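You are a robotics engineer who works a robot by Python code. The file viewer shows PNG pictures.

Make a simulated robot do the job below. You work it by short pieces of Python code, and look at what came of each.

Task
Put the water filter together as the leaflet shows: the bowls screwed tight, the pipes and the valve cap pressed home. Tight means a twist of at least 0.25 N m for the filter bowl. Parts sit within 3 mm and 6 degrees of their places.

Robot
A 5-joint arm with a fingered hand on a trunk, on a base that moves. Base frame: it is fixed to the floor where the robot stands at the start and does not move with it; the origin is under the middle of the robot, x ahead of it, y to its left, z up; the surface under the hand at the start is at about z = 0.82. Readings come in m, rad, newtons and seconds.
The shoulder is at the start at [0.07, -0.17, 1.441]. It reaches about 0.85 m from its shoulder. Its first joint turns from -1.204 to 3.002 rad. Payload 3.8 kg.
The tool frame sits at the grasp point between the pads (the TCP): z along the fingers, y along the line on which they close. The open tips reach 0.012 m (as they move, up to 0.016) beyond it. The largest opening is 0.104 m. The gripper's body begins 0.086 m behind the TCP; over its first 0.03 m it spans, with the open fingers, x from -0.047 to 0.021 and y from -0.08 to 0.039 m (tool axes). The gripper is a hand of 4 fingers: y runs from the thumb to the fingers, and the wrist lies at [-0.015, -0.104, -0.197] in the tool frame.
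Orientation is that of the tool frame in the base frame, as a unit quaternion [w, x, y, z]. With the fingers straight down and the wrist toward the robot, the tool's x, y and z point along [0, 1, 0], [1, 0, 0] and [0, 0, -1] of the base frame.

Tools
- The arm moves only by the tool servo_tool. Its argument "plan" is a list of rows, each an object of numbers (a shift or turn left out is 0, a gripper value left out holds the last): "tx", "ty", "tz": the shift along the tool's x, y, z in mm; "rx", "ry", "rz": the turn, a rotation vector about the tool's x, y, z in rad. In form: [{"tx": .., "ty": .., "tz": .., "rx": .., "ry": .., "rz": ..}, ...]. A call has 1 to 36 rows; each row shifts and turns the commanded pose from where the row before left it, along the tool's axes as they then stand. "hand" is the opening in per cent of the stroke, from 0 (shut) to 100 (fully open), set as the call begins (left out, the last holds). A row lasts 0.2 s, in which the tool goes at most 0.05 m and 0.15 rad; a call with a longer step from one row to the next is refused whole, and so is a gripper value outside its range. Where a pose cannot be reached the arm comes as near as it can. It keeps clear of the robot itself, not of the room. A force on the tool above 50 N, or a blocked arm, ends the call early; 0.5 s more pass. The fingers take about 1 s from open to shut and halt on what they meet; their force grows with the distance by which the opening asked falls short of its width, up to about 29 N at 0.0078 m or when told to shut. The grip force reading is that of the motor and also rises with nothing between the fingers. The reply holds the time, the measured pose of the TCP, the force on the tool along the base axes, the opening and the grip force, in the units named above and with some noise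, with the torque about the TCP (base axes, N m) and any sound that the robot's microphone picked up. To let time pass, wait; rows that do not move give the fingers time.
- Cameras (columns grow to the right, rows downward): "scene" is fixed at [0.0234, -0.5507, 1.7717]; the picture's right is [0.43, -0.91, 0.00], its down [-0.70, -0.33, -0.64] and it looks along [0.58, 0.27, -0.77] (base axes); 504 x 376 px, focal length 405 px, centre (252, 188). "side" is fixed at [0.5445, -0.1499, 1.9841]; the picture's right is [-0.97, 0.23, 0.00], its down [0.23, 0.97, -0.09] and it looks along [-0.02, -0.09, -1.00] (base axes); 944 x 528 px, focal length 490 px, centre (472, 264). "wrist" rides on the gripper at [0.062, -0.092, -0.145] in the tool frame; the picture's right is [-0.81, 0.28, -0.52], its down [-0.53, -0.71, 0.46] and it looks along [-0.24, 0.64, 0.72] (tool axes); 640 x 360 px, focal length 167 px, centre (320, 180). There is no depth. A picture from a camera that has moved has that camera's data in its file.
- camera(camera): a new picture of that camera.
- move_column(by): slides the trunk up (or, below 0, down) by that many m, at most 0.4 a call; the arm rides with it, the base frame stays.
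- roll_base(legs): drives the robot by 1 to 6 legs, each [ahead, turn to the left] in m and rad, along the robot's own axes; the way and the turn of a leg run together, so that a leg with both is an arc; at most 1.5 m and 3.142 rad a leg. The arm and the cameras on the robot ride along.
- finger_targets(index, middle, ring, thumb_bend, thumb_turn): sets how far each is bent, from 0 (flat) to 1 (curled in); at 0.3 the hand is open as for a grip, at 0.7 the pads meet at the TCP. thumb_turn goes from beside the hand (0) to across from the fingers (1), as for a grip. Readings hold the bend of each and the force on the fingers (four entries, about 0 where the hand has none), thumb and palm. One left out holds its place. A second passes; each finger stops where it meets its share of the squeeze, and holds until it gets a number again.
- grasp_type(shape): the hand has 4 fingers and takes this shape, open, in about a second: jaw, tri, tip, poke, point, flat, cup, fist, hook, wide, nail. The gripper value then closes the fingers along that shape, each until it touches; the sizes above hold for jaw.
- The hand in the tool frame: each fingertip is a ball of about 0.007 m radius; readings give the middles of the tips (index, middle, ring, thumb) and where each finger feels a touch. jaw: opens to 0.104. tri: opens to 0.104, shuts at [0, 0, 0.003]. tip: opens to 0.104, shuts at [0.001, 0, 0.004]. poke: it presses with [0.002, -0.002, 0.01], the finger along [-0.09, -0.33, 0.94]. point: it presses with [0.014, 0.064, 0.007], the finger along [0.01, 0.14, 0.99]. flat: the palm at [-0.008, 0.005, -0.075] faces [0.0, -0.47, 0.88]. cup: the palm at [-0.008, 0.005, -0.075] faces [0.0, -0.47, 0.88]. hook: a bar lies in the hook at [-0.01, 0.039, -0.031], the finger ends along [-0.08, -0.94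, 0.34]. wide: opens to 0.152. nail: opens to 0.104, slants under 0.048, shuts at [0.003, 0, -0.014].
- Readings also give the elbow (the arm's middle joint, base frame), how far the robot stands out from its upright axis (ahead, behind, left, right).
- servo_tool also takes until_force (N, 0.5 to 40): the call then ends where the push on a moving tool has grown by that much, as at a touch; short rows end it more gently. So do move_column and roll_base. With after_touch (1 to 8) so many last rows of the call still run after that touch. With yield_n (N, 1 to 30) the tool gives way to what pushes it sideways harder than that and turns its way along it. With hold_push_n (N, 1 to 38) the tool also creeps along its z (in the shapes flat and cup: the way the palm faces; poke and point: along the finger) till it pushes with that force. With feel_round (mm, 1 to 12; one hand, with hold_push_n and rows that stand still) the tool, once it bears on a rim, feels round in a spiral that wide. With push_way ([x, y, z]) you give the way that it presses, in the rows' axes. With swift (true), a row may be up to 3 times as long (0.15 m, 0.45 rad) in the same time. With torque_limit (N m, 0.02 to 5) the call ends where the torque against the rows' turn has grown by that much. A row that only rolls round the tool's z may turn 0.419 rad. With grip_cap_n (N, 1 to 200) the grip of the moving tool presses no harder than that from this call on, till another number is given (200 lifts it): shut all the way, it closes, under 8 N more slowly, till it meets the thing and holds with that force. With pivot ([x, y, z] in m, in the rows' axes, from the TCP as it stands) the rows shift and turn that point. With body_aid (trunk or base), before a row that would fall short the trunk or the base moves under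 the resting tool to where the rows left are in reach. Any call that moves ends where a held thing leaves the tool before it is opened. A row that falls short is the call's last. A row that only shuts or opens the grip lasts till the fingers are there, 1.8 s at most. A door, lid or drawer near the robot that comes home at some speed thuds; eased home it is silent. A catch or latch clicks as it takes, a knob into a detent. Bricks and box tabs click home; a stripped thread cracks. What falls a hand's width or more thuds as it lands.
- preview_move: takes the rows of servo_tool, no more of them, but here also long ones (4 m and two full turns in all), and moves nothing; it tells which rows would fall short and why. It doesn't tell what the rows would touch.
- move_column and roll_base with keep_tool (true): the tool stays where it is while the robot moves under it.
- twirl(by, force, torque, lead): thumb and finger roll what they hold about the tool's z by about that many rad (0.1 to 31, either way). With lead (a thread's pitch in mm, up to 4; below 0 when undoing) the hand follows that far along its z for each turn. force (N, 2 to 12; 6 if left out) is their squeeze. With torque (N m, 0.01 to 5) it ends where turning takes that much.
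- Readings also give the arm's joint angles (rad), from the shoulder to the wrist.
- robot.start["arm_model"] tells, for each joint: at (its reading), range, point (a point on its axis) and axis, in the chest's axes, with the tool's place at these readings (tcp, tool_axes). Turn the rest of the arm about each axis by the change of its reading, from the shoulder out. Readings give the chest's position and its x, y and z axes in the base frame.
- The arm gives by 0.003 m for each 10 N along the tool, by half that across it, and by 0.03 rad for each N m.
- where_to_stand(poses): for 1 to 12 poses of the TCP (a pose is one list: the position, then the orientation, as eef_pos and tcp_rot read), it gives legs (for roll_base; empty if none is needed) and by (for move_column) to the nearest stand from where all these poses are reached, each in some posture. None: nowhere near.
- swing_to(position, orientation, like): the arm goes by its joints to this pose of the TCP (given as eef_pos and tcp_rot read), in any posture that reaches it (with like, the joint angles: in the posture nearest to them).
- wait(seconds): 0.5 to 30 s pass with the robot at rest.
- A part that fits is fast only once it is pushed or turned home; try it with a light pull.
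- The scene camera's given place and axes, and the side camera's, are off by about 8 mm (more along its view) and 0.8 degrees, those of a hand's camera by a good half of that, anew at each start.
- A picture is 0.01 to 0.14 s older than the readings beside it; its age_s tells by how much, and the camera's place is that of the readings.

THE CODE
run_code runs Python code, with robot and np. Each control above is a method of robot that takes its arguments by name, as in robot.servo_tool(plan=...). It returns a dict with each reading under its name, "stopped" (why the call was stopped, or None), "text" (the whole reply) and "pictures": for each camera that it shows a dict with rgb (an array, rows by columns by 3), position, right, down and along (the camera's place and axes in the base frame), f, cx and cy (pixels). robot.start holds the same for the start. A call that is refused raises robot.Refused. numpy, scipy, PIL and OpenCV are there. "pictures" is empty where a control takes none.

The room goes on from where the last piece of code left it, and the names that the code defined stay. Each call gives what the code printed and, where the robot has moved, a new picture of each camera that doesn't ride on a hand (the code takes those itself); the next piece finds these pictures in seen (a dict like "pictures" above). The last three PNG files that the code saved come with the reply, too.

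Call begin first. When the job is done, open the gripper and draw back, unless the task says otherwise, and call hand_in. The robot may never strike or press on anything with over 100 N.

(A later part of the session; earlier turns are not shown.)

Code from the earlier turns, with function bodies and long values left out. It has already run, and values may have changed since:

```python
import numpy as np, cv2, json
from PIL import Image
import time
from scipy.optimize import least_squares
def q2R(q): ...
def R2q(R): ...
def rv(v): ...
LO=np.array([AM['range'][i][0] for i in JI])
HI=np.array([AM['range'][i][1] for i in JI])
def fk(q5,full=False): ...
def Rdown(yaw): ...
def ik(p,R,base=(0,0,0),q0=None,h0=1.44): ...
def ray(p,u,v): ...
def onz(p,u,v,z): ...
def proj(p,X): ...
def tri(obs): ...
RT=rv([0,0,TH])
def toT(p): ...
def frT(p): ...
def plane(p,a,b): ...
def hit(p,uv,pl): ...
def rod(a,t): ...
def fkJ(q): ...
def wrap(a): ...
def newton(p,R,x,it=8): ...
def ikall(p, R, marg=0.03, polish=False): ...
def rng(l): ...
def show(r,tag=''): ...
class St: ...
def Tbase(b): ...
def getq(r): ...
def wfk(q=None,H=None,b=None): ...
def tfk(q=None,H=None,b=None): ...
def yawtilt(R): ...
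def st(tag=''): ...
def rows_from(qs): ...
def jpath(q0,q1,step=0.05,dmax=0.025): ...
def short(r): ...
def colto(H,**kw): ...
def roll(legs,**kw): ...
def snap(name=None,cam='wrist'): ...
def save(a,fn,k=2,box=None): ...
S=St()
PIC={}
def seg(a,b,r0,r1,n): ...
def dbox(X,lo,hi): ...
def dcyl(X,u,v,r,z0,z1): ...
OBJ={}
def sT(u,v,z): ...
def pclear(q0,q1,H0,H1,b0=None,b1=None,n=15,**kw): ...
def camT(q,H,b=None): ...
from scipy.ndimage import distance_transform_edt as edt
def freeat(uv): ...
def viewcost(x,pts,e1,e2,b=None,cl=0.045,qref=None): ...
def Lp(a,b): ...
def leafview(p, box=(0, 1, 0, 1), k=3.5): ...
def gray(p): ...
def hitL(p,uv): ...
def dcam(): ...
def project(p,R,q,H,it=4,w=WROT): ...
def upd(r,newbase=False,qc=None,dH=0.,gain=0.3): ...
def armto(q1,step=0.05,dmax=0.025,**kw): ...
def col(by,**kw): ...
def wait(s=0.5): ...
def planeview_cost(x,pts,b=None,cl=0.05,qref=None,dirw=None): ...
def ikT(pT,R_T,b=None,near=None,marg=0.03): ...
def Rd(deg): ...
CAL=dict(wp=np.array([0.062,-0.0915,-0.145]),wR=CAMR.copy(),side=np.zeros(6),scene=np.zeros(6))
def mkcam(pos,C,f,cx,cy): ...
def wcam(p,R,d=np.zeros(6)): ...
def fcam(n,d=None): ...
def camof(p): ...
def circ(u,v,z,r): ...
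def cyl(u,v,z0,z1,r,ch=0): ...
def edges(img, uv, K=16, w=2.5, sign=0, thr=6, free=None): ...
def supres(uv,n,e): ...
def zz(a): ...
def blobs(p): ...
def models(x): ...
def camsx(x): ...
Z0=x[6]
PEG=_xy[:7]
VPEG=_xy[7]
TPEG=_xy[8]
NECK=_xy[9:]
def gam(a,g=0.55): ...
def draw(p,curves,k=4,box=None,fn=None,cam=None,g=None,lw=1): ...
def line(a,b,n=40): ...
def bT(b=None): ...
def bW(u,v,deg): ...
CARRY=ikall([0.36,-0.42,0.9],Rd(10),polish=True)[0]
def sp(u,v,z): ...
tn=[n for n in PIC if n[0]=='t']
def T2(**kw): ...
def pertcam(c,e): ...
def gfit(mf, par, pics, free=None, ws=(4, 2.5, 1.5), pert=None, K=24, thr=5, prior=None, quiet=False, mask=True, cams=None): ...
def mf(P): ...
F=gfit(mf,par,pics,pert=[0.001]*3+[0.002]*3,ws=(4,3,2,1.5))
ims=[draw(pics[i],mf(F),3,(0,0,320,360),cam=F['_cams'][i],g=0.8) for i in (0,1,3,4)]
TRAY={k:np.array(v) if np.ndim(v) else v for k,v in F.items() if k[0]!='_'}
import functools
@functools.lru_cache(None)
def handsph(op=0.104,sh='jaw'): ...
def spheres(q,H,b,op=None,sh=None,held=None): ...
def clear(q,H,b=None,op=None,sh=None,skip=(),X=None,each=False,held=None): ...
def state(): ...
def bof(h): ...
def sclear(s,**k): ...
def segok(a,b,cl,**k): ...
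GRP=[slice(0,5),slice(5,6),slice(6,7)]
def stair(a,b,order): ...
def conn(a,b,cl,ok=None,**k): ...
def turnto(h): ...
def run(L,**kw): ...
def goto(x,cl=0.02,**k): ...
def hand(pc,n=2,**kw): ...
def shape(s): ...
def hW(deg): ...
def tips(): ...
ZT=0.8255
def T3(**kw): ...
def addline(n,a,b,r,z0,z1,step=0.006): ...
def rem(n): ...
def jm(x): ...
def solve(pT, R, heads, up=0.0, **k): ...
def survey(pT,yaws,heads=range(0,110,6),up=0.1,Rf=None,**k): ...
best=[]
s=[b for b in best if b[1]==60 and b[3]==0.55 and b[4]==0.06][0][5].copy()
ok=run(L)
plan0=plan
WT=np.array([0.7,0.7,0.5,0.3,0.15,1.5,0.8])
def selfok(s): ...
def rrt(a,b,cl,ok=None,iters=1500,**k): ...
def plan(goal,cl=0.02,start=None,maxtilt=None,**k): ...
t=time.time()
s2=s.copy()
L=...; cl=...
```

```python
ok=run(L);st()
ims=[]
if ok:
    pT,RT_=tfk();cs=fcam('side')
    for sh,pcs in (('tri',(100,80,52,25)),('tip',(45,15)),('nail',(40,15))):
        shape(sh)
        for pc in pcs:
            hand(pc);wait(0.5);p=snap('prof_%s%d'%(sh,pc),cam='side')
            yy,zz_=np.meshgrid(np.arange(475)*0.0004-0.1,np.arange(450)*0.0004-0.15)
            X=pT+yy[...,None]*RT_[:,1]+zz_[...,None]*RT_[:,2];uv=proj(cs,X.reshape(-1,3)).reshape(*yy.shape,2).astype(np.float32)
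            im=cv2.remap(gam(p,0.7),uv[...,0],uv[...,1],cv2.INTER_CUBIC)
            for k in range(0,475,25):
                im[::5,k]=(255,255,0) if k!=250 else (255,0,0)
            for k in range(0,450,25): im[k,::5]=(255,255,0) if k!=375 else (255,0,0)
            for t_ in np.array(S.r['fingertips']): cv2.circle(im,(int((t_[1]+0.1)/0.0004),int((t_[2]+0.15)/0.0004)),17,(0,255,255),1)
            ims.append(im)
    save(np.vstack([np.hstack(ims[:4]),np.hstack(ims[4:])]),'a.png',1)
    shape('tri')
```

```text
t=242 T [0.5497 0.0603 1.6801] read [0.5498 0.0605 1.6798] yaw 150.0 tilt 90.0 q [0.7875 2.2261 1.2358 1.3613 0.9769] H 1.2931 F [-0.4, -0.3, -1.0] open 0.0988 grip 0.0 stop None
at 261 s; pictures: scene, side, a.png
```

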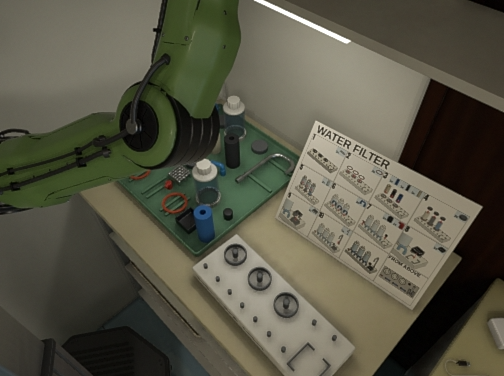

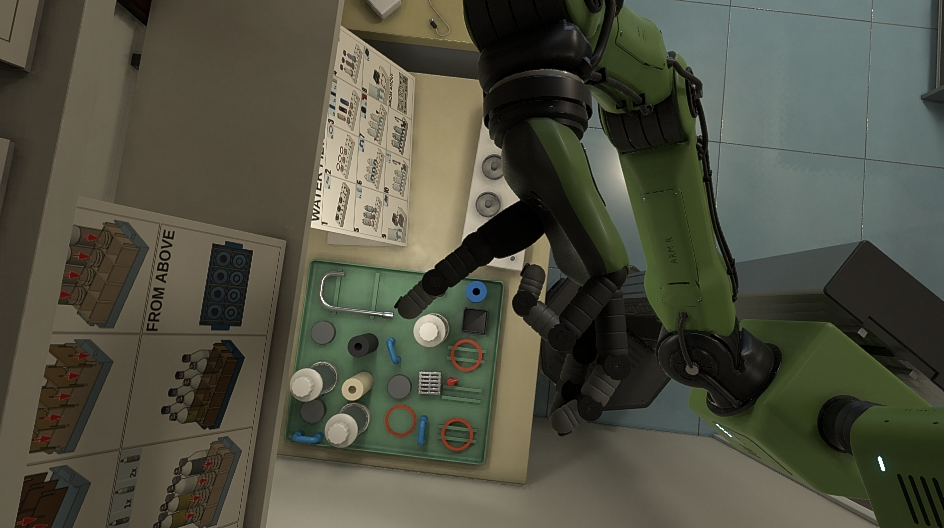

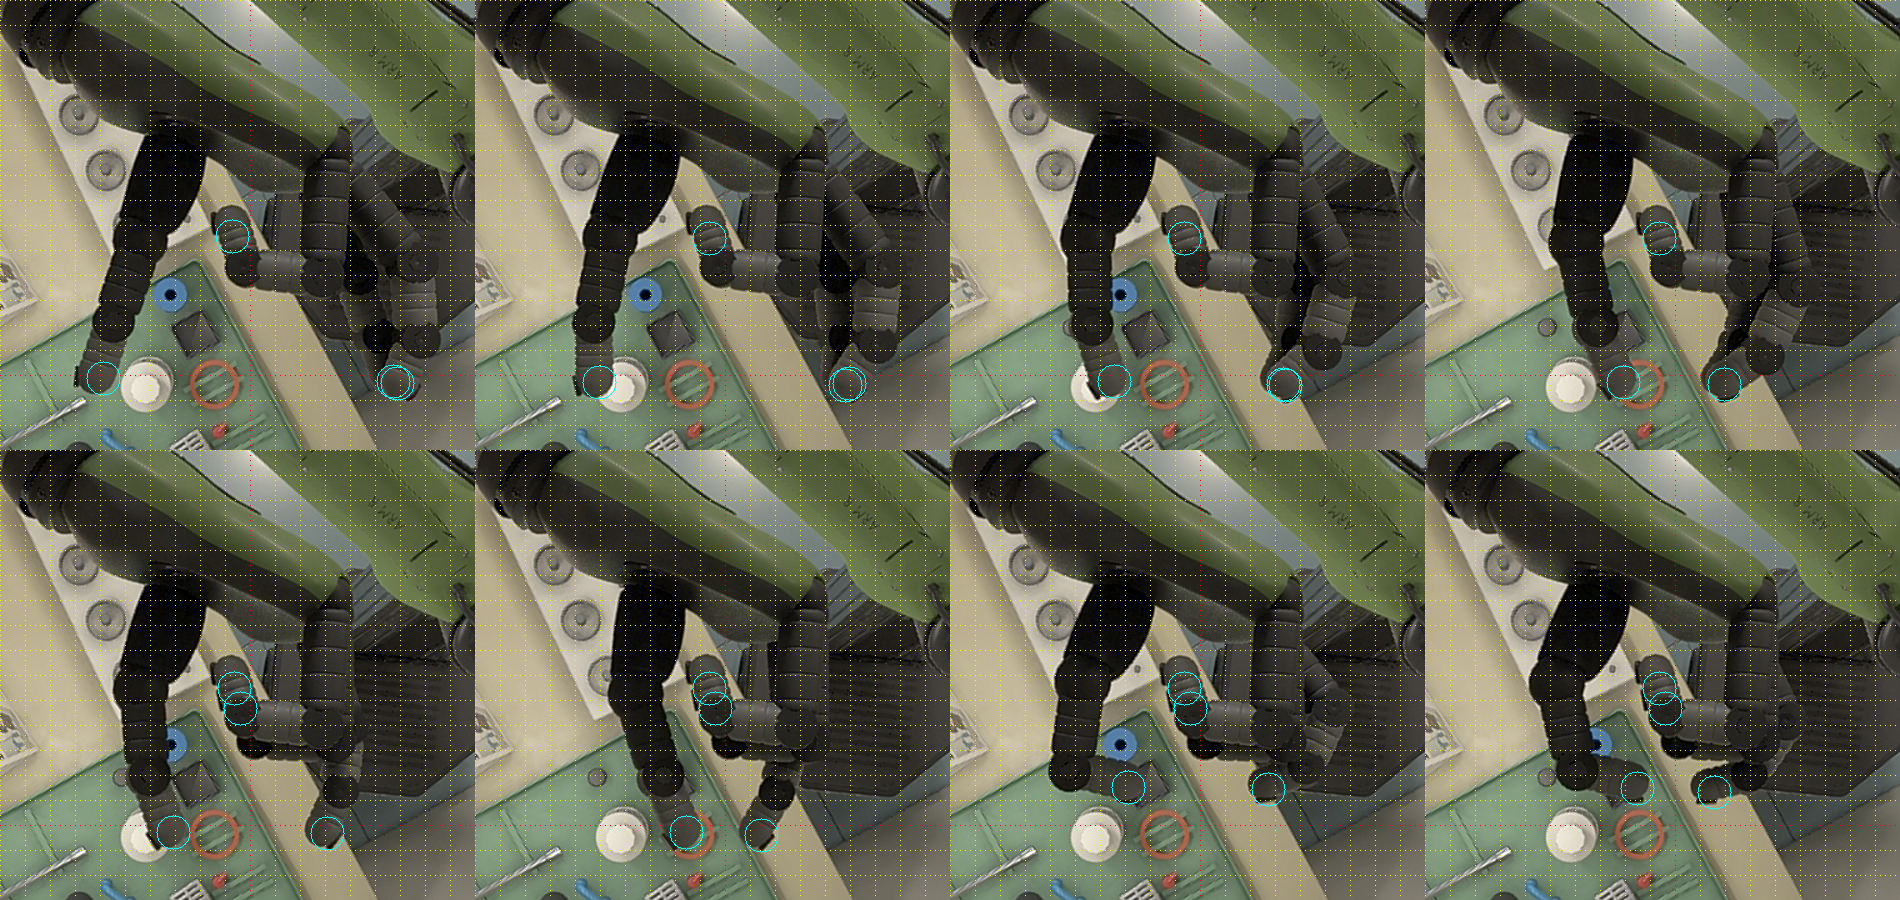

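```python
@functools.lru_cache(None)
def handsph(op=0.104,sh='jaw'):
    o=op/2+0.007;L=[];I=lambda xs,ys: float(np.interp(o*1000,xs,ys))/1000
    xs={'jaw':[(0.006,0.008),(-0.011,-0.012),(-0.028,-0.033)],'tri':[(0.008,0.008),(-0.009,-0.012)],'tip':[(0.0,0.008)],'nail':[(0.0,0.008)]}[sh]
    nail=sh=='nail' and op<0.055
    for k,(x,xb) in enumerate(xs):
        tip=np.array([x,o,0.004]);b=np.array([xb,0.03,-0.085])
        if k==0: dip=np.array([x,o+I([7,14,31,59],[9,8,7,5]),-0.014]);pip=np.array([(x+xb)/2,I([7,14,31,49,59],[25,28,38,52,59]),-0.042])
        else: dip=np.array([x,o+I([7,20,34,49,59],[14,14,13,10,9]),-0.011]);pip=np.array([(x+xb)/2,I([7,20,34,49,59],[34,41,50,59,66]),-0.04])
        if nail: tip=np.array([0.002,o,-0.0145]);dip=np.array([0.003,o+0.016,-0.02]);pip=np.array([0.005,o+0.024,-0.047])
        L+=seg(tip,dip,0.007,0.008,4)+seg(dip,pip,0.008,0.0095,4)[1:]+seg(pip,b,0.0095,0.011,5)[1:]
    for xb in [0.008,-0.012,-0.033][len(xs):]:
        zc=-0.033 if xb>-0.02 else -0.041
        L+=seg([xb*0.8,-0.005,zc-0.016],[xb*0.85,0.0,zc],0.007,0.008,2)+seg([xb*0.85,0.0,zc],[xb,0.029,zc-0.001],0.008,0.0095,4)[1:]+seg([xb,0.029,zc-0.001],[xb,0.03,-0.085],0.0095,0.011,4)[1:]
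    tip=np.array([0,-o-0.0005,0.003]);ip=np.array([0,-I([7,15,21,34,49,59],[19,25,31,43,50,55]),-0.02]);mp=np.array([0,-I([7,15,21,34,49,59],[34,36,39,44,45,43]),-0.057])
    if nail: tip=np.array([0.002,-o,-0.015]);ip=np.array([0.001,-o-0.022,-0.02]);mp=np.array([0,-I([15,28],[45,46]),-0.058])
    L+=seg(tip,ip,0.007,0.0085,5)+seg(ip,mp,0.0085,0.011,5)[1:]+seg(mp+[0,0.006,-0.012],[-0.003,-0.032,-0.09],0.015,0.016,2)
    for x in (-0.028,0.002): L+=seg([x,0.02,-0.093],[x*0.8-0.003,-0.045,-0.125],0.02,0.026,5)
    L+=seg([-0.015,-0.07,-0.152],[-0.015,-0.104,-0.197],0.038,0.052,3)
    L+=[np.array([0.064,-0.097,-0.152,0.025]),np.array([0.045,-0.11,-0.175,0.02]),np.array([0.02,-0.08,-0.165,0.02])]
    return np.array(L)
par=dict(c=np.array([0.5963,0.2011]),r=0.009,z=0.85)
Fr=gfit(lambda P:[cyl(*P['c'],ZT,P['z'],P['r'])],par,[PIC[n] for n in tn],cams=F['_cams'][:5]);print(Fr['c'],Fr['r'],Fr['z'])
ims=[]
for i in range(5):
    c=F['_cams'][i];uv=proj(c,np.r_[Fr['c'],0.84]);h=max(14,166.9*0.028/((np.r_[Fr['c'],0.84]-c['position'])@c['along']))
    ims.append(cv2.resize(draw(PIC[tn[i]],[cyl(*Fr['c'],ZT,Fr['z'],Fr['r'])],380/(2*int(h)),(int(uv[0])-int(h),int(uv[1])-int(h),int(uv[0])+int(h),int(uv[1])+int(h)),cam=c,g=0.7),(380,380)))
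save(np.hstack(ims),'a.png',1)
print('A');_=survey([*TRAY['ringA'],0.839],range(34,62,4),up=0.15,op=0.082,sh='tri',skip=('floor','ringA','table'))
print('B');_=survey([*TRAY['ringB'],0.839],range(30,60,4),up=0.15,op=0.082,sh='tri',skip=('floor','ringB','table'))
```

```text
fit n 94 med 0.17 inl 0.80
[0.5962 0.2017] 0.008567621831912012 0.8490992030991602
A
34 -0.0019 rail1 heads 6 60 6 H 1.19-1.31
38 0.0008 rail1 heads 36 60 5 H 1.16-1.32
42 0.0019 red heads 36 60 5 H 1.15-1.32
46 -0.0012 grid heads 36 60 5 H 1.14-1.33
50 -0.0028 red heads 36 60 5 H 1.14-1.33
54 -0.0039 red heads 36 60 5 H 1.14-1.33
58 -0.0039 red:s heads 36 60 5 H 1.14-1.33
B
30 -0.0024 rail3 heads 54 90 2 H 1.28-1.33
34 -0.0036 rail3 heads 48 48 1 H 1.25-1.25
38 -0.0023 rail3 heads 84 84 1 H 1.31-1.31
42 0.0003 rail3 heads 78 84 2 H 1.28-1.32
46 -0.0005 rimL heads 72 78 2 H 1.25-1.28
50 -0.0022 rimL heads 24 78 6 H 1.21-1.33
54 -0.0034 rimL heads 24 78 5 H 1.19-1.29
58 -0.0044 rimL heads 54 78 5 H 1.15-1.30
at 261 s; pictures: a.png
```

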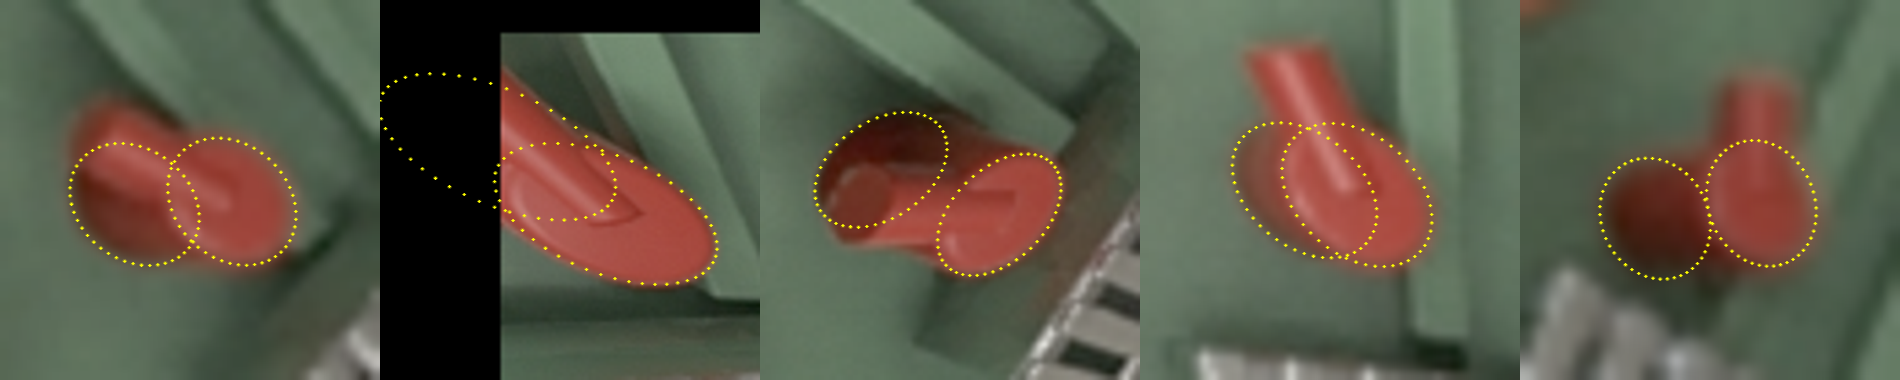

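```python
OBJ['red']=[0.5962,0.2017,0.0088,0.82,0.851]
_mb=np.zeros((360,640),np.uint8)
cv2.fillPoly(_mb,[np.array([(430,360),(425,275),(385,235),(372,215),(368,168),(345,160),(346,138),(365,128),(395,135),(470,150),(540,128),(640,115),(640,360)])],1)
def handmask(p):
    m=_mb.copy();c=wcam(np.zeros(3),np.eye(3));hs=handsph(round(max(0.0,p['r']['opening']),3),p['r']['shape'])
    for s_ in hs[(hs[:,2]>-0.1)]:
        z=(s_[:3]-c['position'])@c['along'];uv=proj(c,s_[:3]);cv2.circle(m,(int(uv[0]),int(uv[1])),int(s_[3]/z*166.9*1.1+1.5),1,-1)
    return m
def freefn(p):
    if 'free' not in p:
        m=np.pad(1-handmask(p),1);p['free']=(edt(m)-edt(1-m))[1:-1,1:-1]
    return lambda uv: p['free'][np.clip(uv[:,1],0,359).astype(int),np.clip(uv[:,0],0,639).astype(int)]-1
def ofit(mf,par,pics,free=None,ws=(4,2.5,1.5),K=32,thr=4,prior=None,quiet=False,cams=None,pre=None,sign=0):
    # fit object parameters only
    keys=[k for k in par if free is None or k in free];x0=np.concatenate([np.atleast_1d(par[k]) for k in keys]).astype(float);x=x0.copy()
    def unp(x):
        o=dict(par);i=0
        for k in keys:
            m=np.size(par[k]);o[k]=x[i:i+m] if np.ndim(par[k]) else x[i];i+=m
        return o
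    C=[camof(p) for p in pics] if cams is None else cams
    ims=[(pre or (lambda a:255*(a/255.)**0.8))(p['rgb'].astype(float)) for p in pics]
    pw=np.concatenate([np.ones(np.size(par[k]))/(prior or {}).get(k,1e3) for k in keys])
    for w in ws:
        M=mf(unp(x));ob=[]
        for i,p in enumerate(pics):
            for j,m in enumerate(M):
                if ((m-C[i]['position'])@C[i]['along']).min()<0.02: continue
                uv=proj(C[i],m);kk=int(np.clip(np.ptp(uv,axis=0).sum()*0.8,10,K))
                nn,e=edges(ims[i],uv,kk,w if 'q' in p else min(w,2),sign[j] if np.ndim(sign) else sign,thr,freefn(p) if 'q' in p else None)
                if len(nn)>2: ob.append((i,j,nn,e))
        def f(x):
            M=mf(unp(x));return np.concatenate([supres(proj(C[i],M[j]),nn,e) for i,j,nn,e in ob]+[(x-x0)*pw*0.4])
        s=least_squares(f,x,loss='cauchy',f_scale=0.4,x_scale=1e-3,max_nfev=25);x=s.x
    o=unp(x)
    if not quiet: print('fit n',len(s.fun)-len(x),'med %.2f'%np.median(np.abs(s.fun[:-len(x)])),'inl %.2f'%np.mean(np.abs(s.fun[:-len(x)])<0.5),{k:np.round(o[k],4).tolist() for k in keys})
    return o
def look(p,curves,X,rad=0.06,size=800,fn=None,g=0.7,cam=None):
    c=camof(p) if cam is None else cam;X=np.array(X);uv=proj(c,X);h=int(max(12,c['f']*rad/((X-c['position'])@c['along'])))
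    im=draw(p,curves,size/(2*h),(int(uv[0])-h,int(uv[1])-h,int(uv[0])+h,int(uv[1])+h),cam=c,g=g);im=cv2.resize(im,(size,size))
    if fn: Image.fromarray(im).save(fn)
    return im
def row(ims,fn='a.png'): Image.fromarray(np.hstack(ims)).save(fn)
def ik1(pT,R,b=None,near=None):
    b=S.b if b is None else b;Rb,tb=Tbase(b)
    x,e=newton(Rb.T@(frT(pT)-tb),Rb.T@RT@R,np.r_[S.q,S.H] if near is None else near[:6],20)
    assert e<1e-4 and jm(x)>0.01,(x,e)
    return x
def hover(pT,R,head,dz,cl=0.015,**k):
    # go to dz above pose (pT,R) with the base heading head (deg)
    b=bof(hW(head)) if head is not None else S.b;L=ikT(pT,R,b,marg=0.04);L=[x for x in L if x[5]+dz<=1.486]
    x=max(L,key=lambda x:jm(x));s=np.r_[x,b[2]];s[5]+=dz
    if abs(b[2]-S.b[2])<0.002: s[6]=S.b[2]
    ok=goto(s,cl,**k)
    if ok and np.linalg.norm(tfk()[0][:2]-np.array(pT)[:2])>0.0004: ok=adjust(np.array(pT)+[0,0,dz],R)
    return ok
def adjust(pT,R,keepz=True):
    # small correction; the trunk goes first if the arm's move would lower the tool
    x=ik1(pT,R);x[5]=min(x[5],1.487)
    if x[5]>S.H+0.0003: colto(x[5])
    if not armto(x[:5],step=0.03,dmax=0.008): return False
    if keepz and abs(x[5]-S.H)>0.0003: colto(x[5])
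    return True
red=lambda a:(a[...,0]-a[...,1])*1.5
# back down the way I came
L=plan(np.r_[CARRY[:5],1.48,S.b[2]],0.04)
for a in L: print(a,tfk(a[:5],a[5],bof(a[6]))[0],sclear(a))
```

```text
[0.7875 2.2261 1.2358 1.3613 0.9769 1.2931 0.6265] [0.5497 0.0602 1.6801] (0.1303, 'shelf')
[0.7875 2.2261 1.2358 1.3613 0.9769 1.3055 0.6265] [0.5497 0.0602 1.6925] (0.1303, 'shelf')
[0.0605 2.0446 1.8666 0.9378 1.334  1.3055 0.6265] [0.5302 0.303  1.3291] (0.0639, 'shelf')
[0.0605 2.0446 1.8666 0.9378 1.334  1.4492 0.6265] [0.5302 0.303  1.4727] (0.0639, 'shelf')
[-0.4075  1.3236  1.927   0.9242  0.9875  1.4492  0.6265] [0.4712 0.2823 1.2536] (0.1004, 'wallL')
[-0.4075  1.3236  1.927   0.9242  0.9875  1.48    0.6265] [0.4712 0.2823 1.2844] (0.1004, 'wallL')
[-0.9301  1.5926  1.8719 -0.1962  1.4529  1.48    0.6265] [0.6156 0.1362 1.0389] (0.0637, 'bowlAk')
at 261 s; pictures: none, as the robot has not moved
```

```python
ok=run(L);hand(82)
pA=np.r_[TRAY['ringA'],0.839]
ok=ok and hover(pA,Rd(42),None,0.045,cl=0.012);st();print(sclear(state(),each=True))
wait();p=snap('rA')
def ringm(P): return [cyl(*P['c'],P['z']-P['h'],P['z'],P['r'])]
Fa=ofit(ringm,dict(c=TRAY['ringA'],z=0.8375,h=0.004,r=0.036),[p],free=['c'],pre=red,sign=-1)
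Fb=ofit(ringm,dict(c=TRAY['ringA'],z=0.8375,h=0.004,r=0.036),[p],free=['c','z'],pre=red,sign=-1)
look(p,ringm(Fa)+[circ(*Fa['c'],0.8375,0.03)],pA,0.07,1100,'a.png');save(p,'b.png',2)
```

```text
t=288 T [0.5658 0.1387 0.884 ] read [0.5659 0.1386 0.8844] yaw 42.0 tilt 0.0 q [-0.9287  1.5135  2.1815 -0.7395  1.6858] H 1.3113 F [-0.7, 0.0, -0.2] open 0.0862 grip 0.1 stop None 
{'bowlA': 0.0149, 'grid': 0.0223, 'red:s': 0.0257, 'red': 0.0257, 'bowlAk': 0.0262}
fit n 23 med 0.17 inl 0.96 {'c': [0.5647, 0.139]}
fit n 23 med 0.11 inl 0.96 {'c': [0.5654, 0.1394], 'z': 0.8359}
at 288 s; pictures: scene, side, a.png, b.png
```

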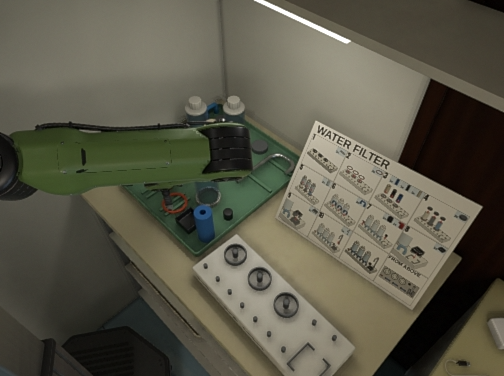

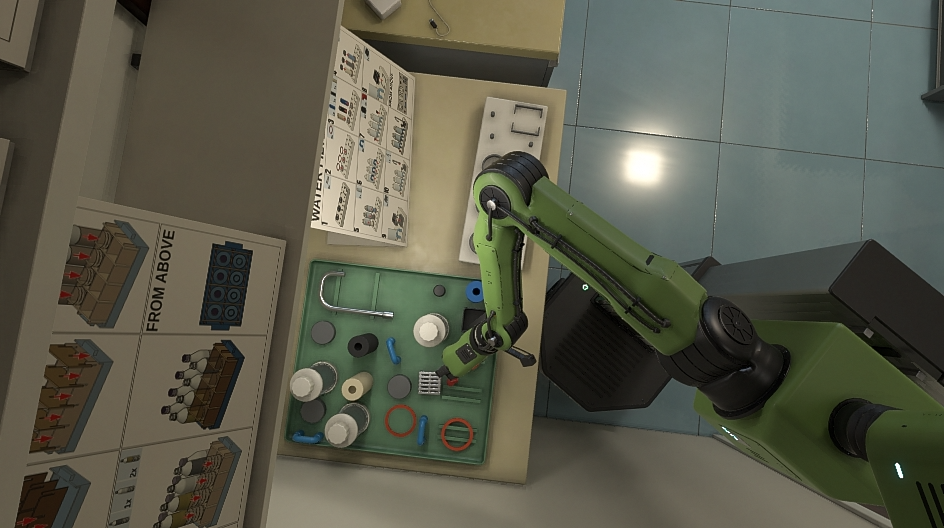

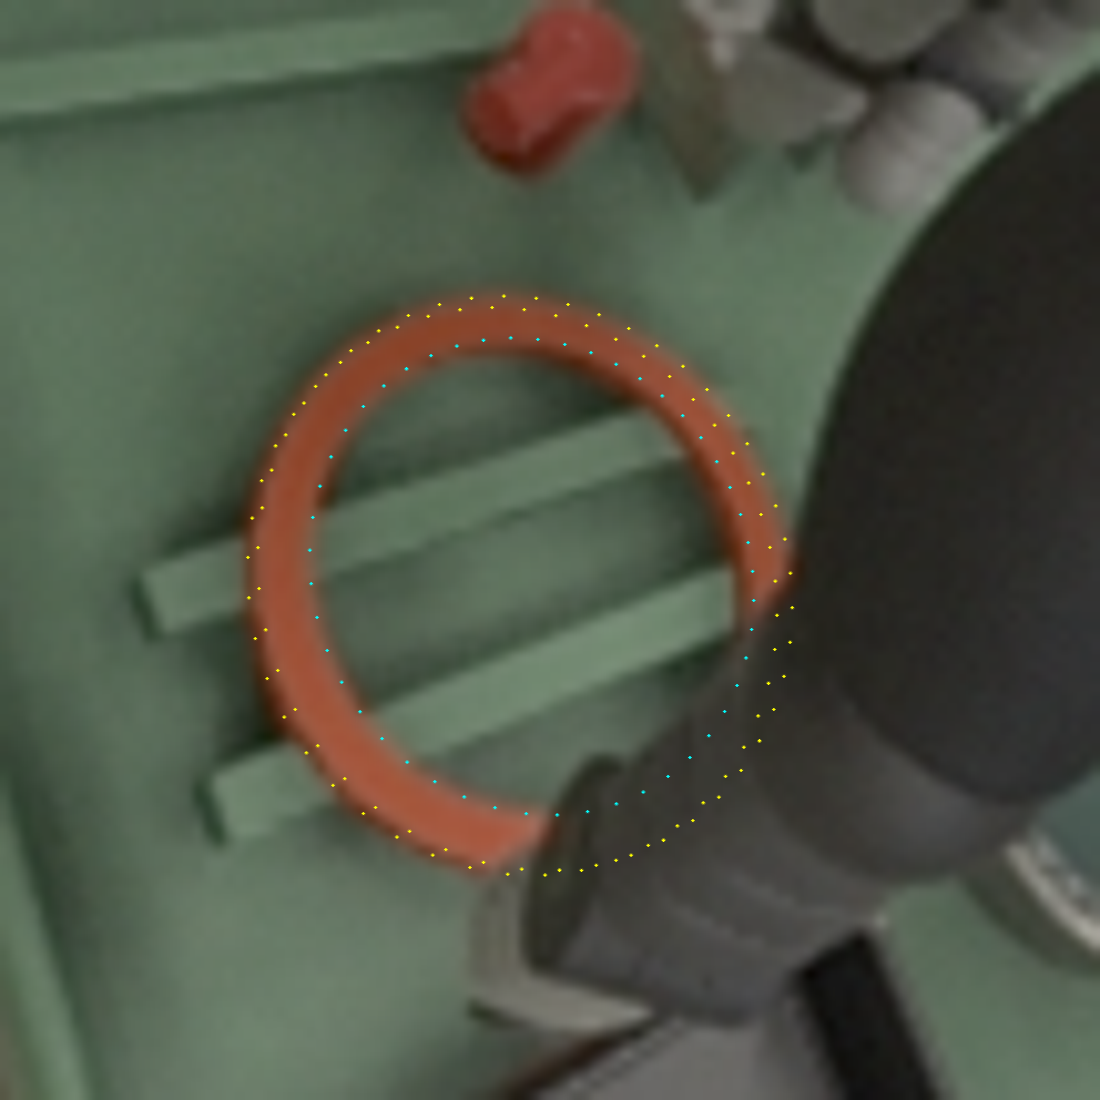

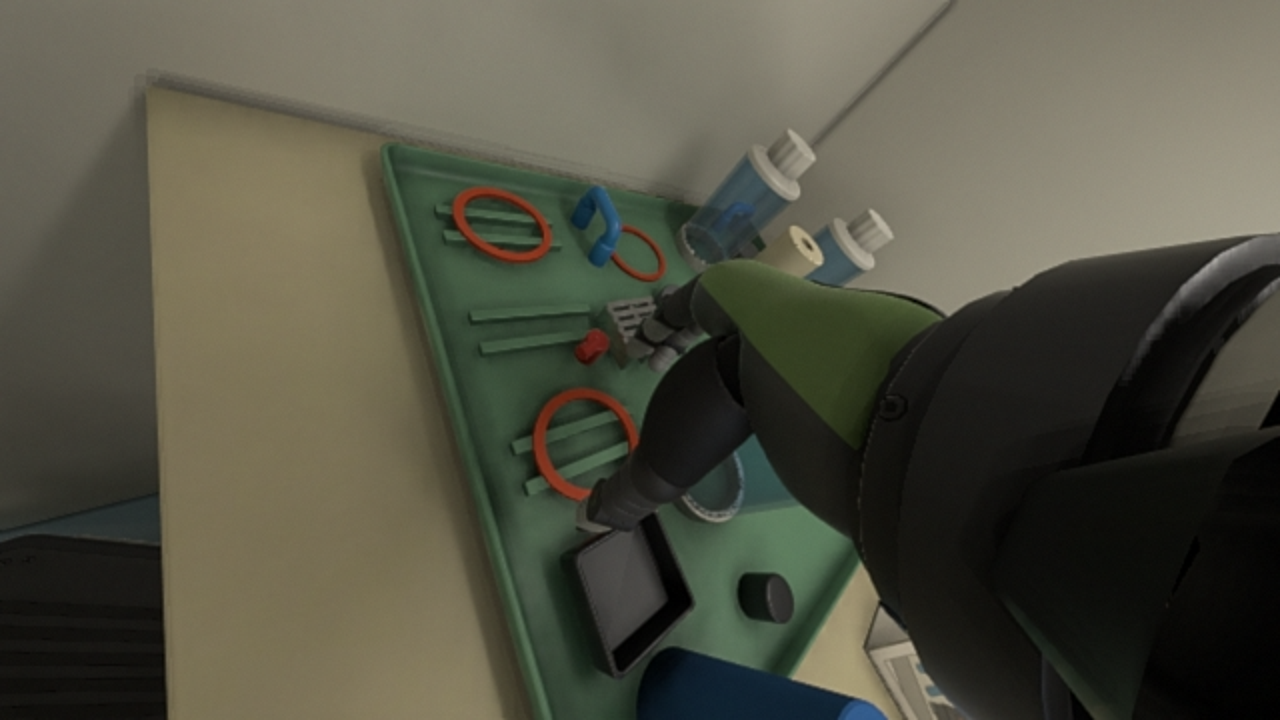

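```python
def down(z,f=3.0):
    r=col(z-tfk()[0][2],until_force=f);return r
def ff(): 
    r=S.r;return 'tips %s forces %s'%(tips(),r['finger forces'])
hand(78)
adjust([0.5652,0.1392,0.884],Rd(42))
r=down(0.839);st();print(ff());print(r['text'][-300:])
p=snap();im1=look(p,[circ(0.5652,0.1392,0.837,0.036)],pA,0.07,800)
if not r['stopped']:
    r=hand(0,3,grip_cap_n=5);wait(1);st();print(ff());print(S.r['text'])
p=snap();im2=look(p,[circ(0.5652,0.1392,0.837,0.036)],pA,0.07,800);row([im1,im2])
```

```text
t=294 T [0.5653 0.1392 0.839 ] read [0.5655 0.1397 0.839 ] yaw 42.0 tilt 0.0 q [-0.9291  1.5157  2.1849 -0.7432  1.6883] H 1.2657 F [0.4, 1.0, 0.5] open 0.0798 grip 0.1 stop None 
tips [[8.2, 47.4, 4.5], [-9.0, 48.2, 3.4], [-25.3, -6.4, -54.6], [-0.5, -49.2, 3.0]] forces [0.0, 0.1, 0.0, 0.1, 0.0, 0.0]
, 1.686]
elbow: [0.4466, -0.3061, 1.2319]
trunk travel left (down, up): [-0.719, 0.221]
robot x, y, heading: [0.0903, 0.0622, 0.63]
stands out: [0.404, 0.272, 0.309, 0.577]
chest position: [0.0896, 0.0636, 1.2676]
chest axes: [[0.8101, 0.5863, 0.0], [-0.5863, 0.8101, 0.0003], [0.0002, -0.0002, 1.0]]
 t=296 T [0.5653 0.1391 0.839 ] read [0.565  0.139  0.8396] yaw 42.0 tilt 0.0 q [-0.9291  1.5157  2.1849 -0.7432  1.6883] H 1.2657 F [0.5, 1.1, 0.4] open 0.0645 grip 4.6 stop None ['mean force: [-0.05, 0.17, 0.37]', 'touch: [[0.0059, 0.0338, 0.0035], [-0.0081, 0.0347, 0.0039], -, [-0.0016, -0.0359, 0.0036]]']
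tips [[8.9, 39.5, 3.4], [-8.8, 39.2, 3.4], [-25.5, -4.8, -64.1], [-0.8, -40.8, 3.1]] forces [2.9, 2.4, 0.1, 0.0, 5.1, 0.0]
time_s: 296.3
eef_pos: [0.58, -0.0465, 0.8396]
tcp_rot: [0.0, 0.547, 0.837, 0.001]
ft_force: [0.5, 1.1, 0.4]
mean force: [-0.05, 0.17, 0.37]
torque: [-0.01, 0.0, 0.0]
opening: 0.0645
gripper_force: 4.6
shape: tri
bend: [0.45, 0.45, 1.0, 0.46, 0.99]
finger forces: [2.9, 2.4, 0.1, 0.0, 5.1, 0.0]
fingertips: [[0.0089, 0.0395, 0.0034], [-0.0088, 0.0392, 0.0034], [-0.0255, -0.0048, -0.0641], [-0.0008, -0.0408, 0.0031]]
touch: [[0.0059, 0.0338, 0.0035], [-0.0081, 0.0347, 0.0039], -, [-0.0016, -0.0359, 0.0036]]
joint angles: [-0.929, 1.517, 0.0, 2.187, 0.0, -0.745, 1.689]
elbow: [0.4479, -0.3064, 1.2294]
trunk travel left (down, up): [-0.719, 0.221]
robot x, y, heading: [0.0903, 0.0622, 0.63]
stands out: [0.402, 0.272, 0.309, 0.577]
chest position: [0.0891, 0.0634, 1.2648]
chest axes: [[0.8101, 0.5863, 0.0], [-0.5863, 0.8101, 0.0003], [0.0002, -0.0002, 1.0]]
at 296 s; pictures: scene, side, a.png
```

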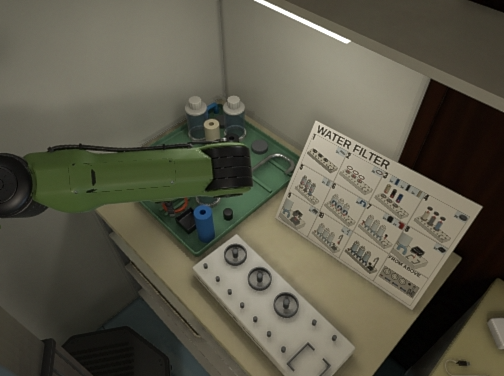

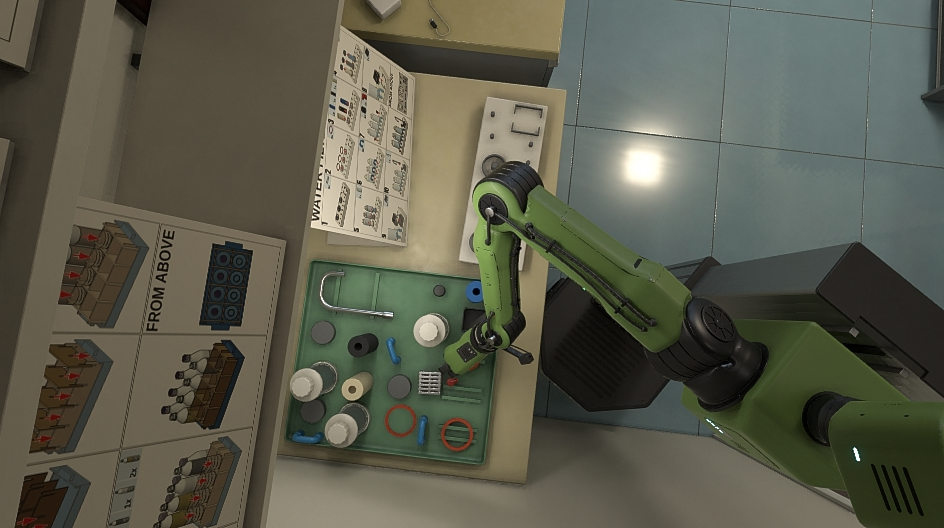

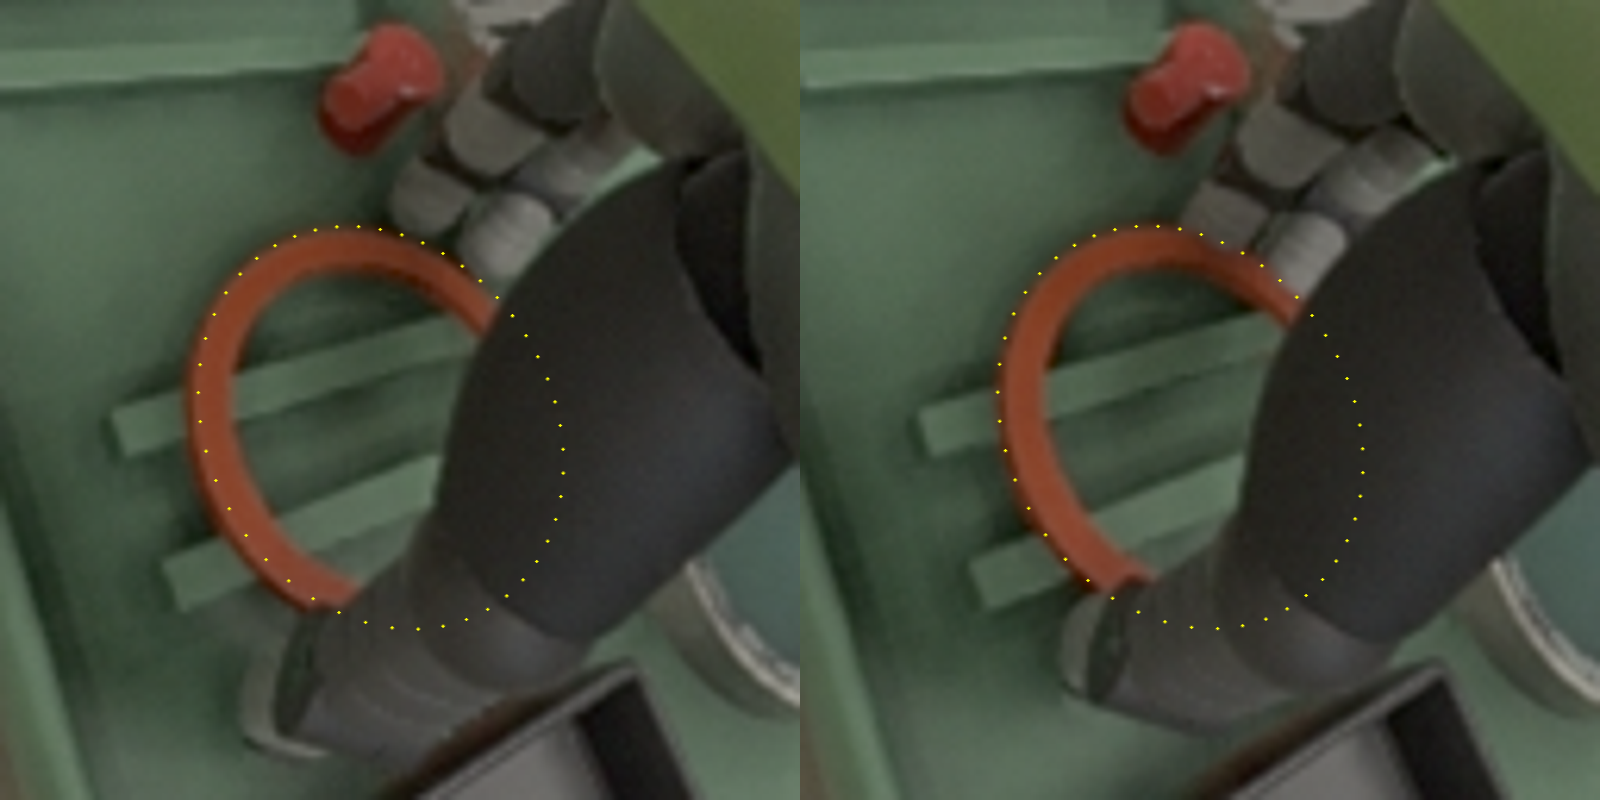

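```python
col(0.03);col(0.04);wait();st();print(S.r['touch']);rem('ringA')
TC=lambda: wcam(np.zeros(3),np.eye(3))
def tiltm(X,c,t): return (X-c)@rv([t[0],t[1],0]).T+c
def ringh(P): return [tiltm(cyl(P['c'][0],P['c'][1],P['c'][2]-0.002,P['c'][2]+0.002,P['r']),P['c'],P['t'])]
p=snap()
Fh=ofit(ringh,dict(c=np.array([-0.001,-0.0005,0.0036]),t=np.zeros(2),r=0.036),[p],free=['c','t'],cams=[TC()],pre=red,sign=-1,prior=dict(c=0.001,t=0.03))
look(p,ringh(Fh),[0,0,0],0.06,800,'a.png',cam=TC());
```

```text
t=299 T [0.5654 0.1391 0.9091] read [0.5648 0.1388 0.9091] yaw 41.9 tilt 0.0 q [-0.9291  1.516   2.185  -0.7435  1.6886] H 1.3357 F [-0.1, 0.4, -0.8] open 0.0645 grip 5.6 stop None ['mean force: [-0.12, 0.04, 0.06]', 'touch: [[0.0071, 0.0339, 0.0046], [-0.0077, 0.0346, 0.0036], -, [-0.0013, -0.0356, 0.0029]]']
[[0.0071, 0.0339, 0.0046], [-0.0077, 0.0346, 0.0036], None, [-0.0013, -0.0356, 0.0029]]
fit n 11 med 0.09 inl 0.91 {'c': [-0.0014, -0.0002, 0.0035], 't': [0.01, -0.0004]}
at 299 s; pictures: scene, side, a.png
```

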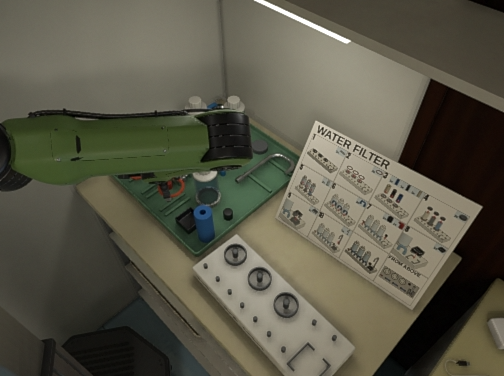

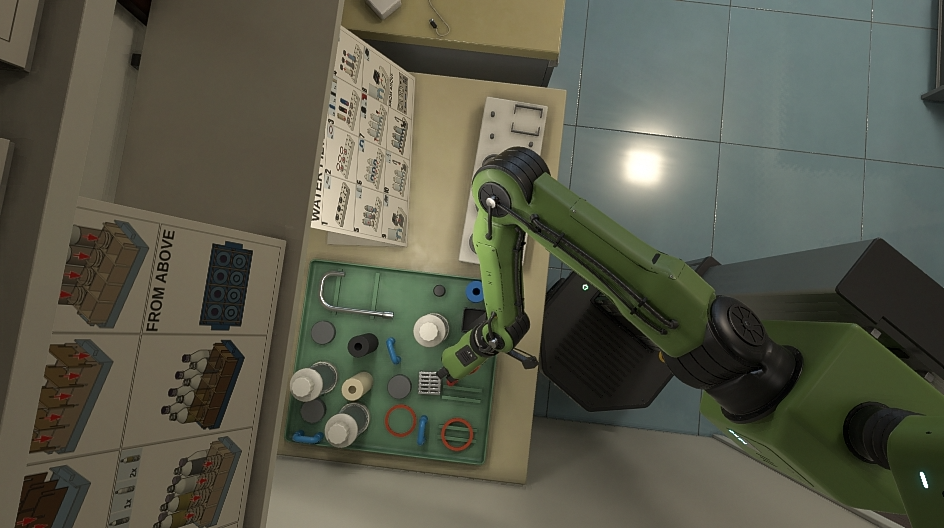

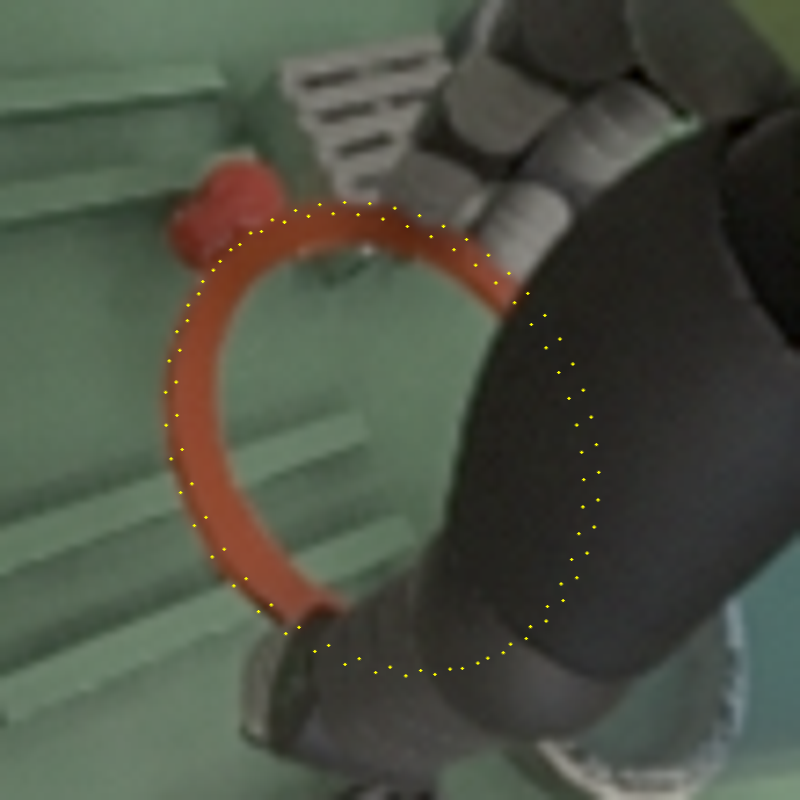

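```python
PCEN=np.array([0.51,-0.25])
def pl2(xy,d):
    c,s=np.cos(d[2]),np.sin(d[2]);return (np.array(xy)-PCEN)@np.array([[c,s],[-s,c]])+PCEN+d[:2]
FREEP={'pegs':list(range(9)),'necks':[0,1,2]}
def platem(P):
    A=list(PEG)+[VPEG,TPEG];z=Z0+P['dz']
    return [cyl(*pl2(A[i],P['d']),z,z+0.0128,0.0048,0.0007) for i in FREEP['pegs']]+[cyl(*pl2(NECK[i],P['d']),z,z+0.0123,0.0289,0.0007) for i in FREEP['necks']]
gr=lambda a:(a@[0.299,0.587,0.114])
def platefit(pics,d0=None):
    return ofit(platem,dict(d=np.zeros(3) if d0 is None else d0,dz=0.0),pics,pre=gr,sign=1,thr=10,ws=(3,2,1.5),K=24,prior=dict(d=0.01,dz=0.0005))
def ringsph(c,r=0.036,n=12,rr=0.003): return np.array([[c[0]+(r-rr)*np.cos(a),c[1]+(r-rr)*np.sin(a),c[2],rr] for a in np.linspace(0,2*np.pi,n,endpoint=False)])
HC=np.array([-0.0012,-0.0003,0.0035]);S.held=ringsph(HC);S.op=0.07
def tcpfor(obj,R,hc): return np.array(obj)-R@np.array(hc)
R=Rd(15);tgt=tcpfor([*NECK[2],Z0+0.008],R,HC)
ok=hover(tgt,R,6,0.04,cl=0.012,maxtilt=25);wait();st();print(bT(),S.r.get('touch'))
p=snap();Fp=platefit([p]);look(p,platem(Fp),[*NECK[2],Z0],0.12,1000,'a.png');
```

```text
t=310 T [ 0.5394 -0.3008  0.912 ] read [ 0.5401 -0.301   0.9121] yaw 15.1 tilt 0.1 q [-0.9063  1.8411  1.7709 -0.1047  1.7199] H 1.3043 F [0.8, 0.8, -0.5] open 0.0644 grip 5.1 stop None ['mean force: [-0.1, -0.28, 0.21]', 'touch: [[0.0076, 0.0335, 0.0039], [-0.0077, 0.035, 0.0031], -, [-0.0008, -0.0344, 0.0034]]']
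[0.064  0.0885 6.3235] [[0.0076, 0.0335, 0.0039], [-0.0077, 0.035, 0.0031], None, [-0.0008, -0.0344, 0.0034]]
fit n 240 med 0.10 inl 1.00 {'d': [-0.0003, 0.0001, -0.004], 'dz': -0.0001}
at 310 s; pictures: scene, side, a.png
```

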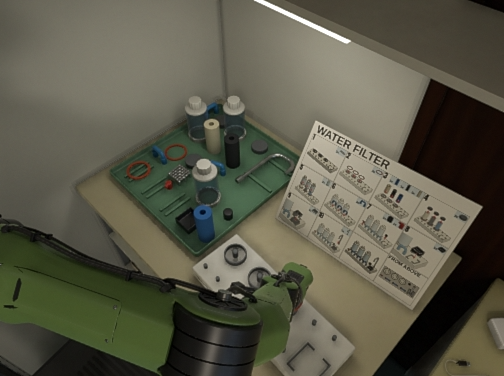

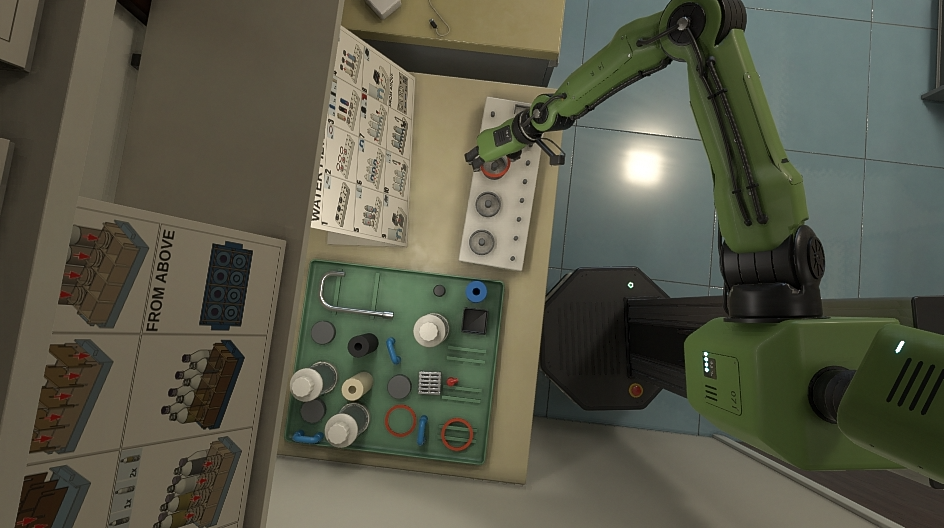

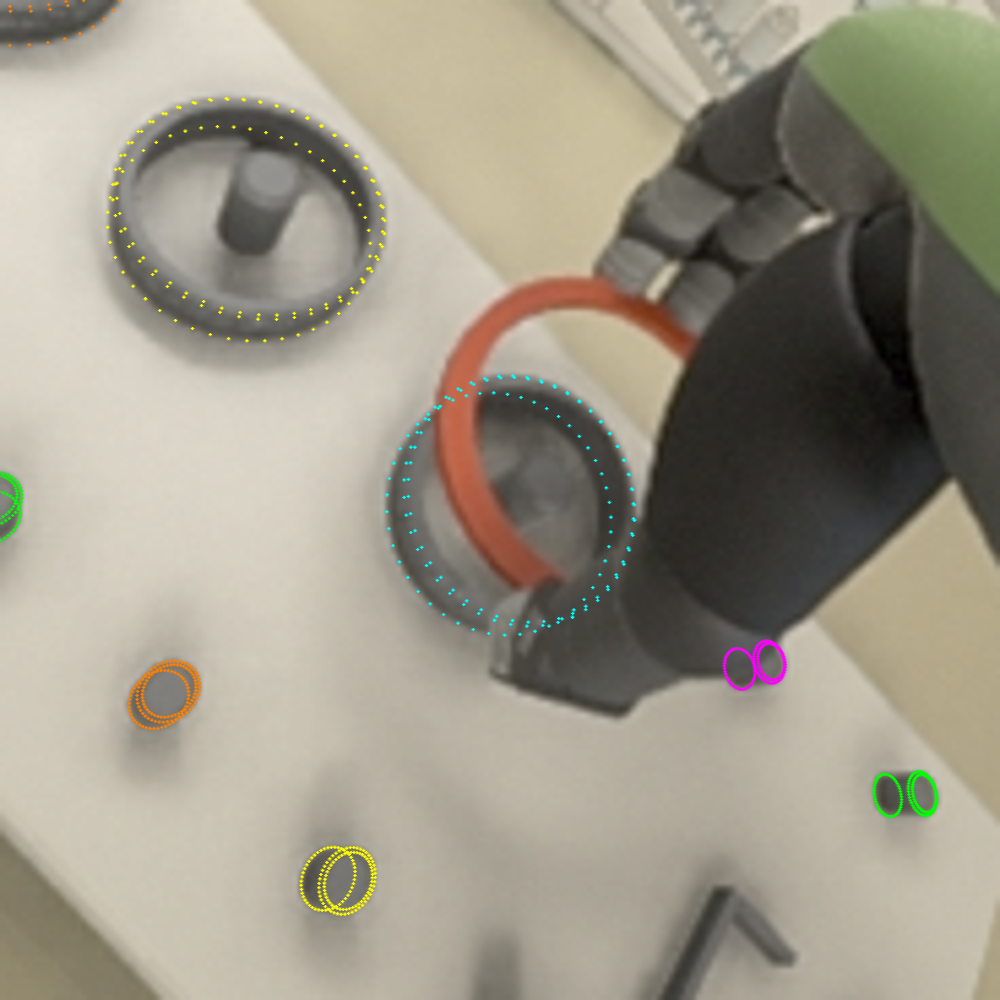

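```python
def ringhand(p,c0=None):
    return ofit(ringh,dict(c=HC if c0 is None else c0,t=np.zeros(2),r=0.036),[p],free=['c','t'],cams=[TC()],pre=red,sign=-1,prior=dict(c=0.001,t=0.03),K=48)
def placering(i,R):
    z=tfk()[0][2];down(Z0+0.0123+0.008+HC[2],2);wait();p=snap();Fp=platefit([p]);Fh=ringhand(p)
    tgt=tcpfor([*pl2(NECK[i],Fp['d']),Z0+0.0123+0.008],R,Fh['c']);print('corr',tgt-tfk()[0])
    if np.linalg.norm((tgt-tfk()[0])[:2])>0.0003: adjust(tgt,R)
    r=down(Z0+0.0125,2);wait();st();p=snap()
    return p,Fp
p,Fp=placering(2,R)
look(p,[circ(*pl2(NECK[2],Fp['d']),Z0+0.0123,0.0289)],[*NECK[2],Z0],0.06,800,'a.png');
```

```text
fit n 249 med 0.13 inl 0.96 {'d': [0.0001, 0.0006, -0.0038], 'dz': -0.0006}
fit n 19 med 0.11 inl 1.00 {'c': [-0.0019, 0.0, 0.0034], 't': [0.0112, 0.0019]}
corr [-0.001   0.001  -0.0001]
 t=315 T [ 0.5389 -0.2998  0.8728] read [ 0.5397 -0.3     0.8744] yaw 15.0 tilt 0.1 q [-0.9065  1.8403  1.7756 -0.1103  1.7213] H 1.2655 F [0.7, -0.2, 0.3] open 0.0644 grip 5.1 stop None ['mean force: [0.2, -0.1, 0.29]', 'touch: [[0.0075, 0.0339, 0.0034], [-0.008, 0.0348, 0.0042], -, [-0.0018, -0.0349, 0.0023]]']
at 315 s; pictures: scene, side, a.png
```

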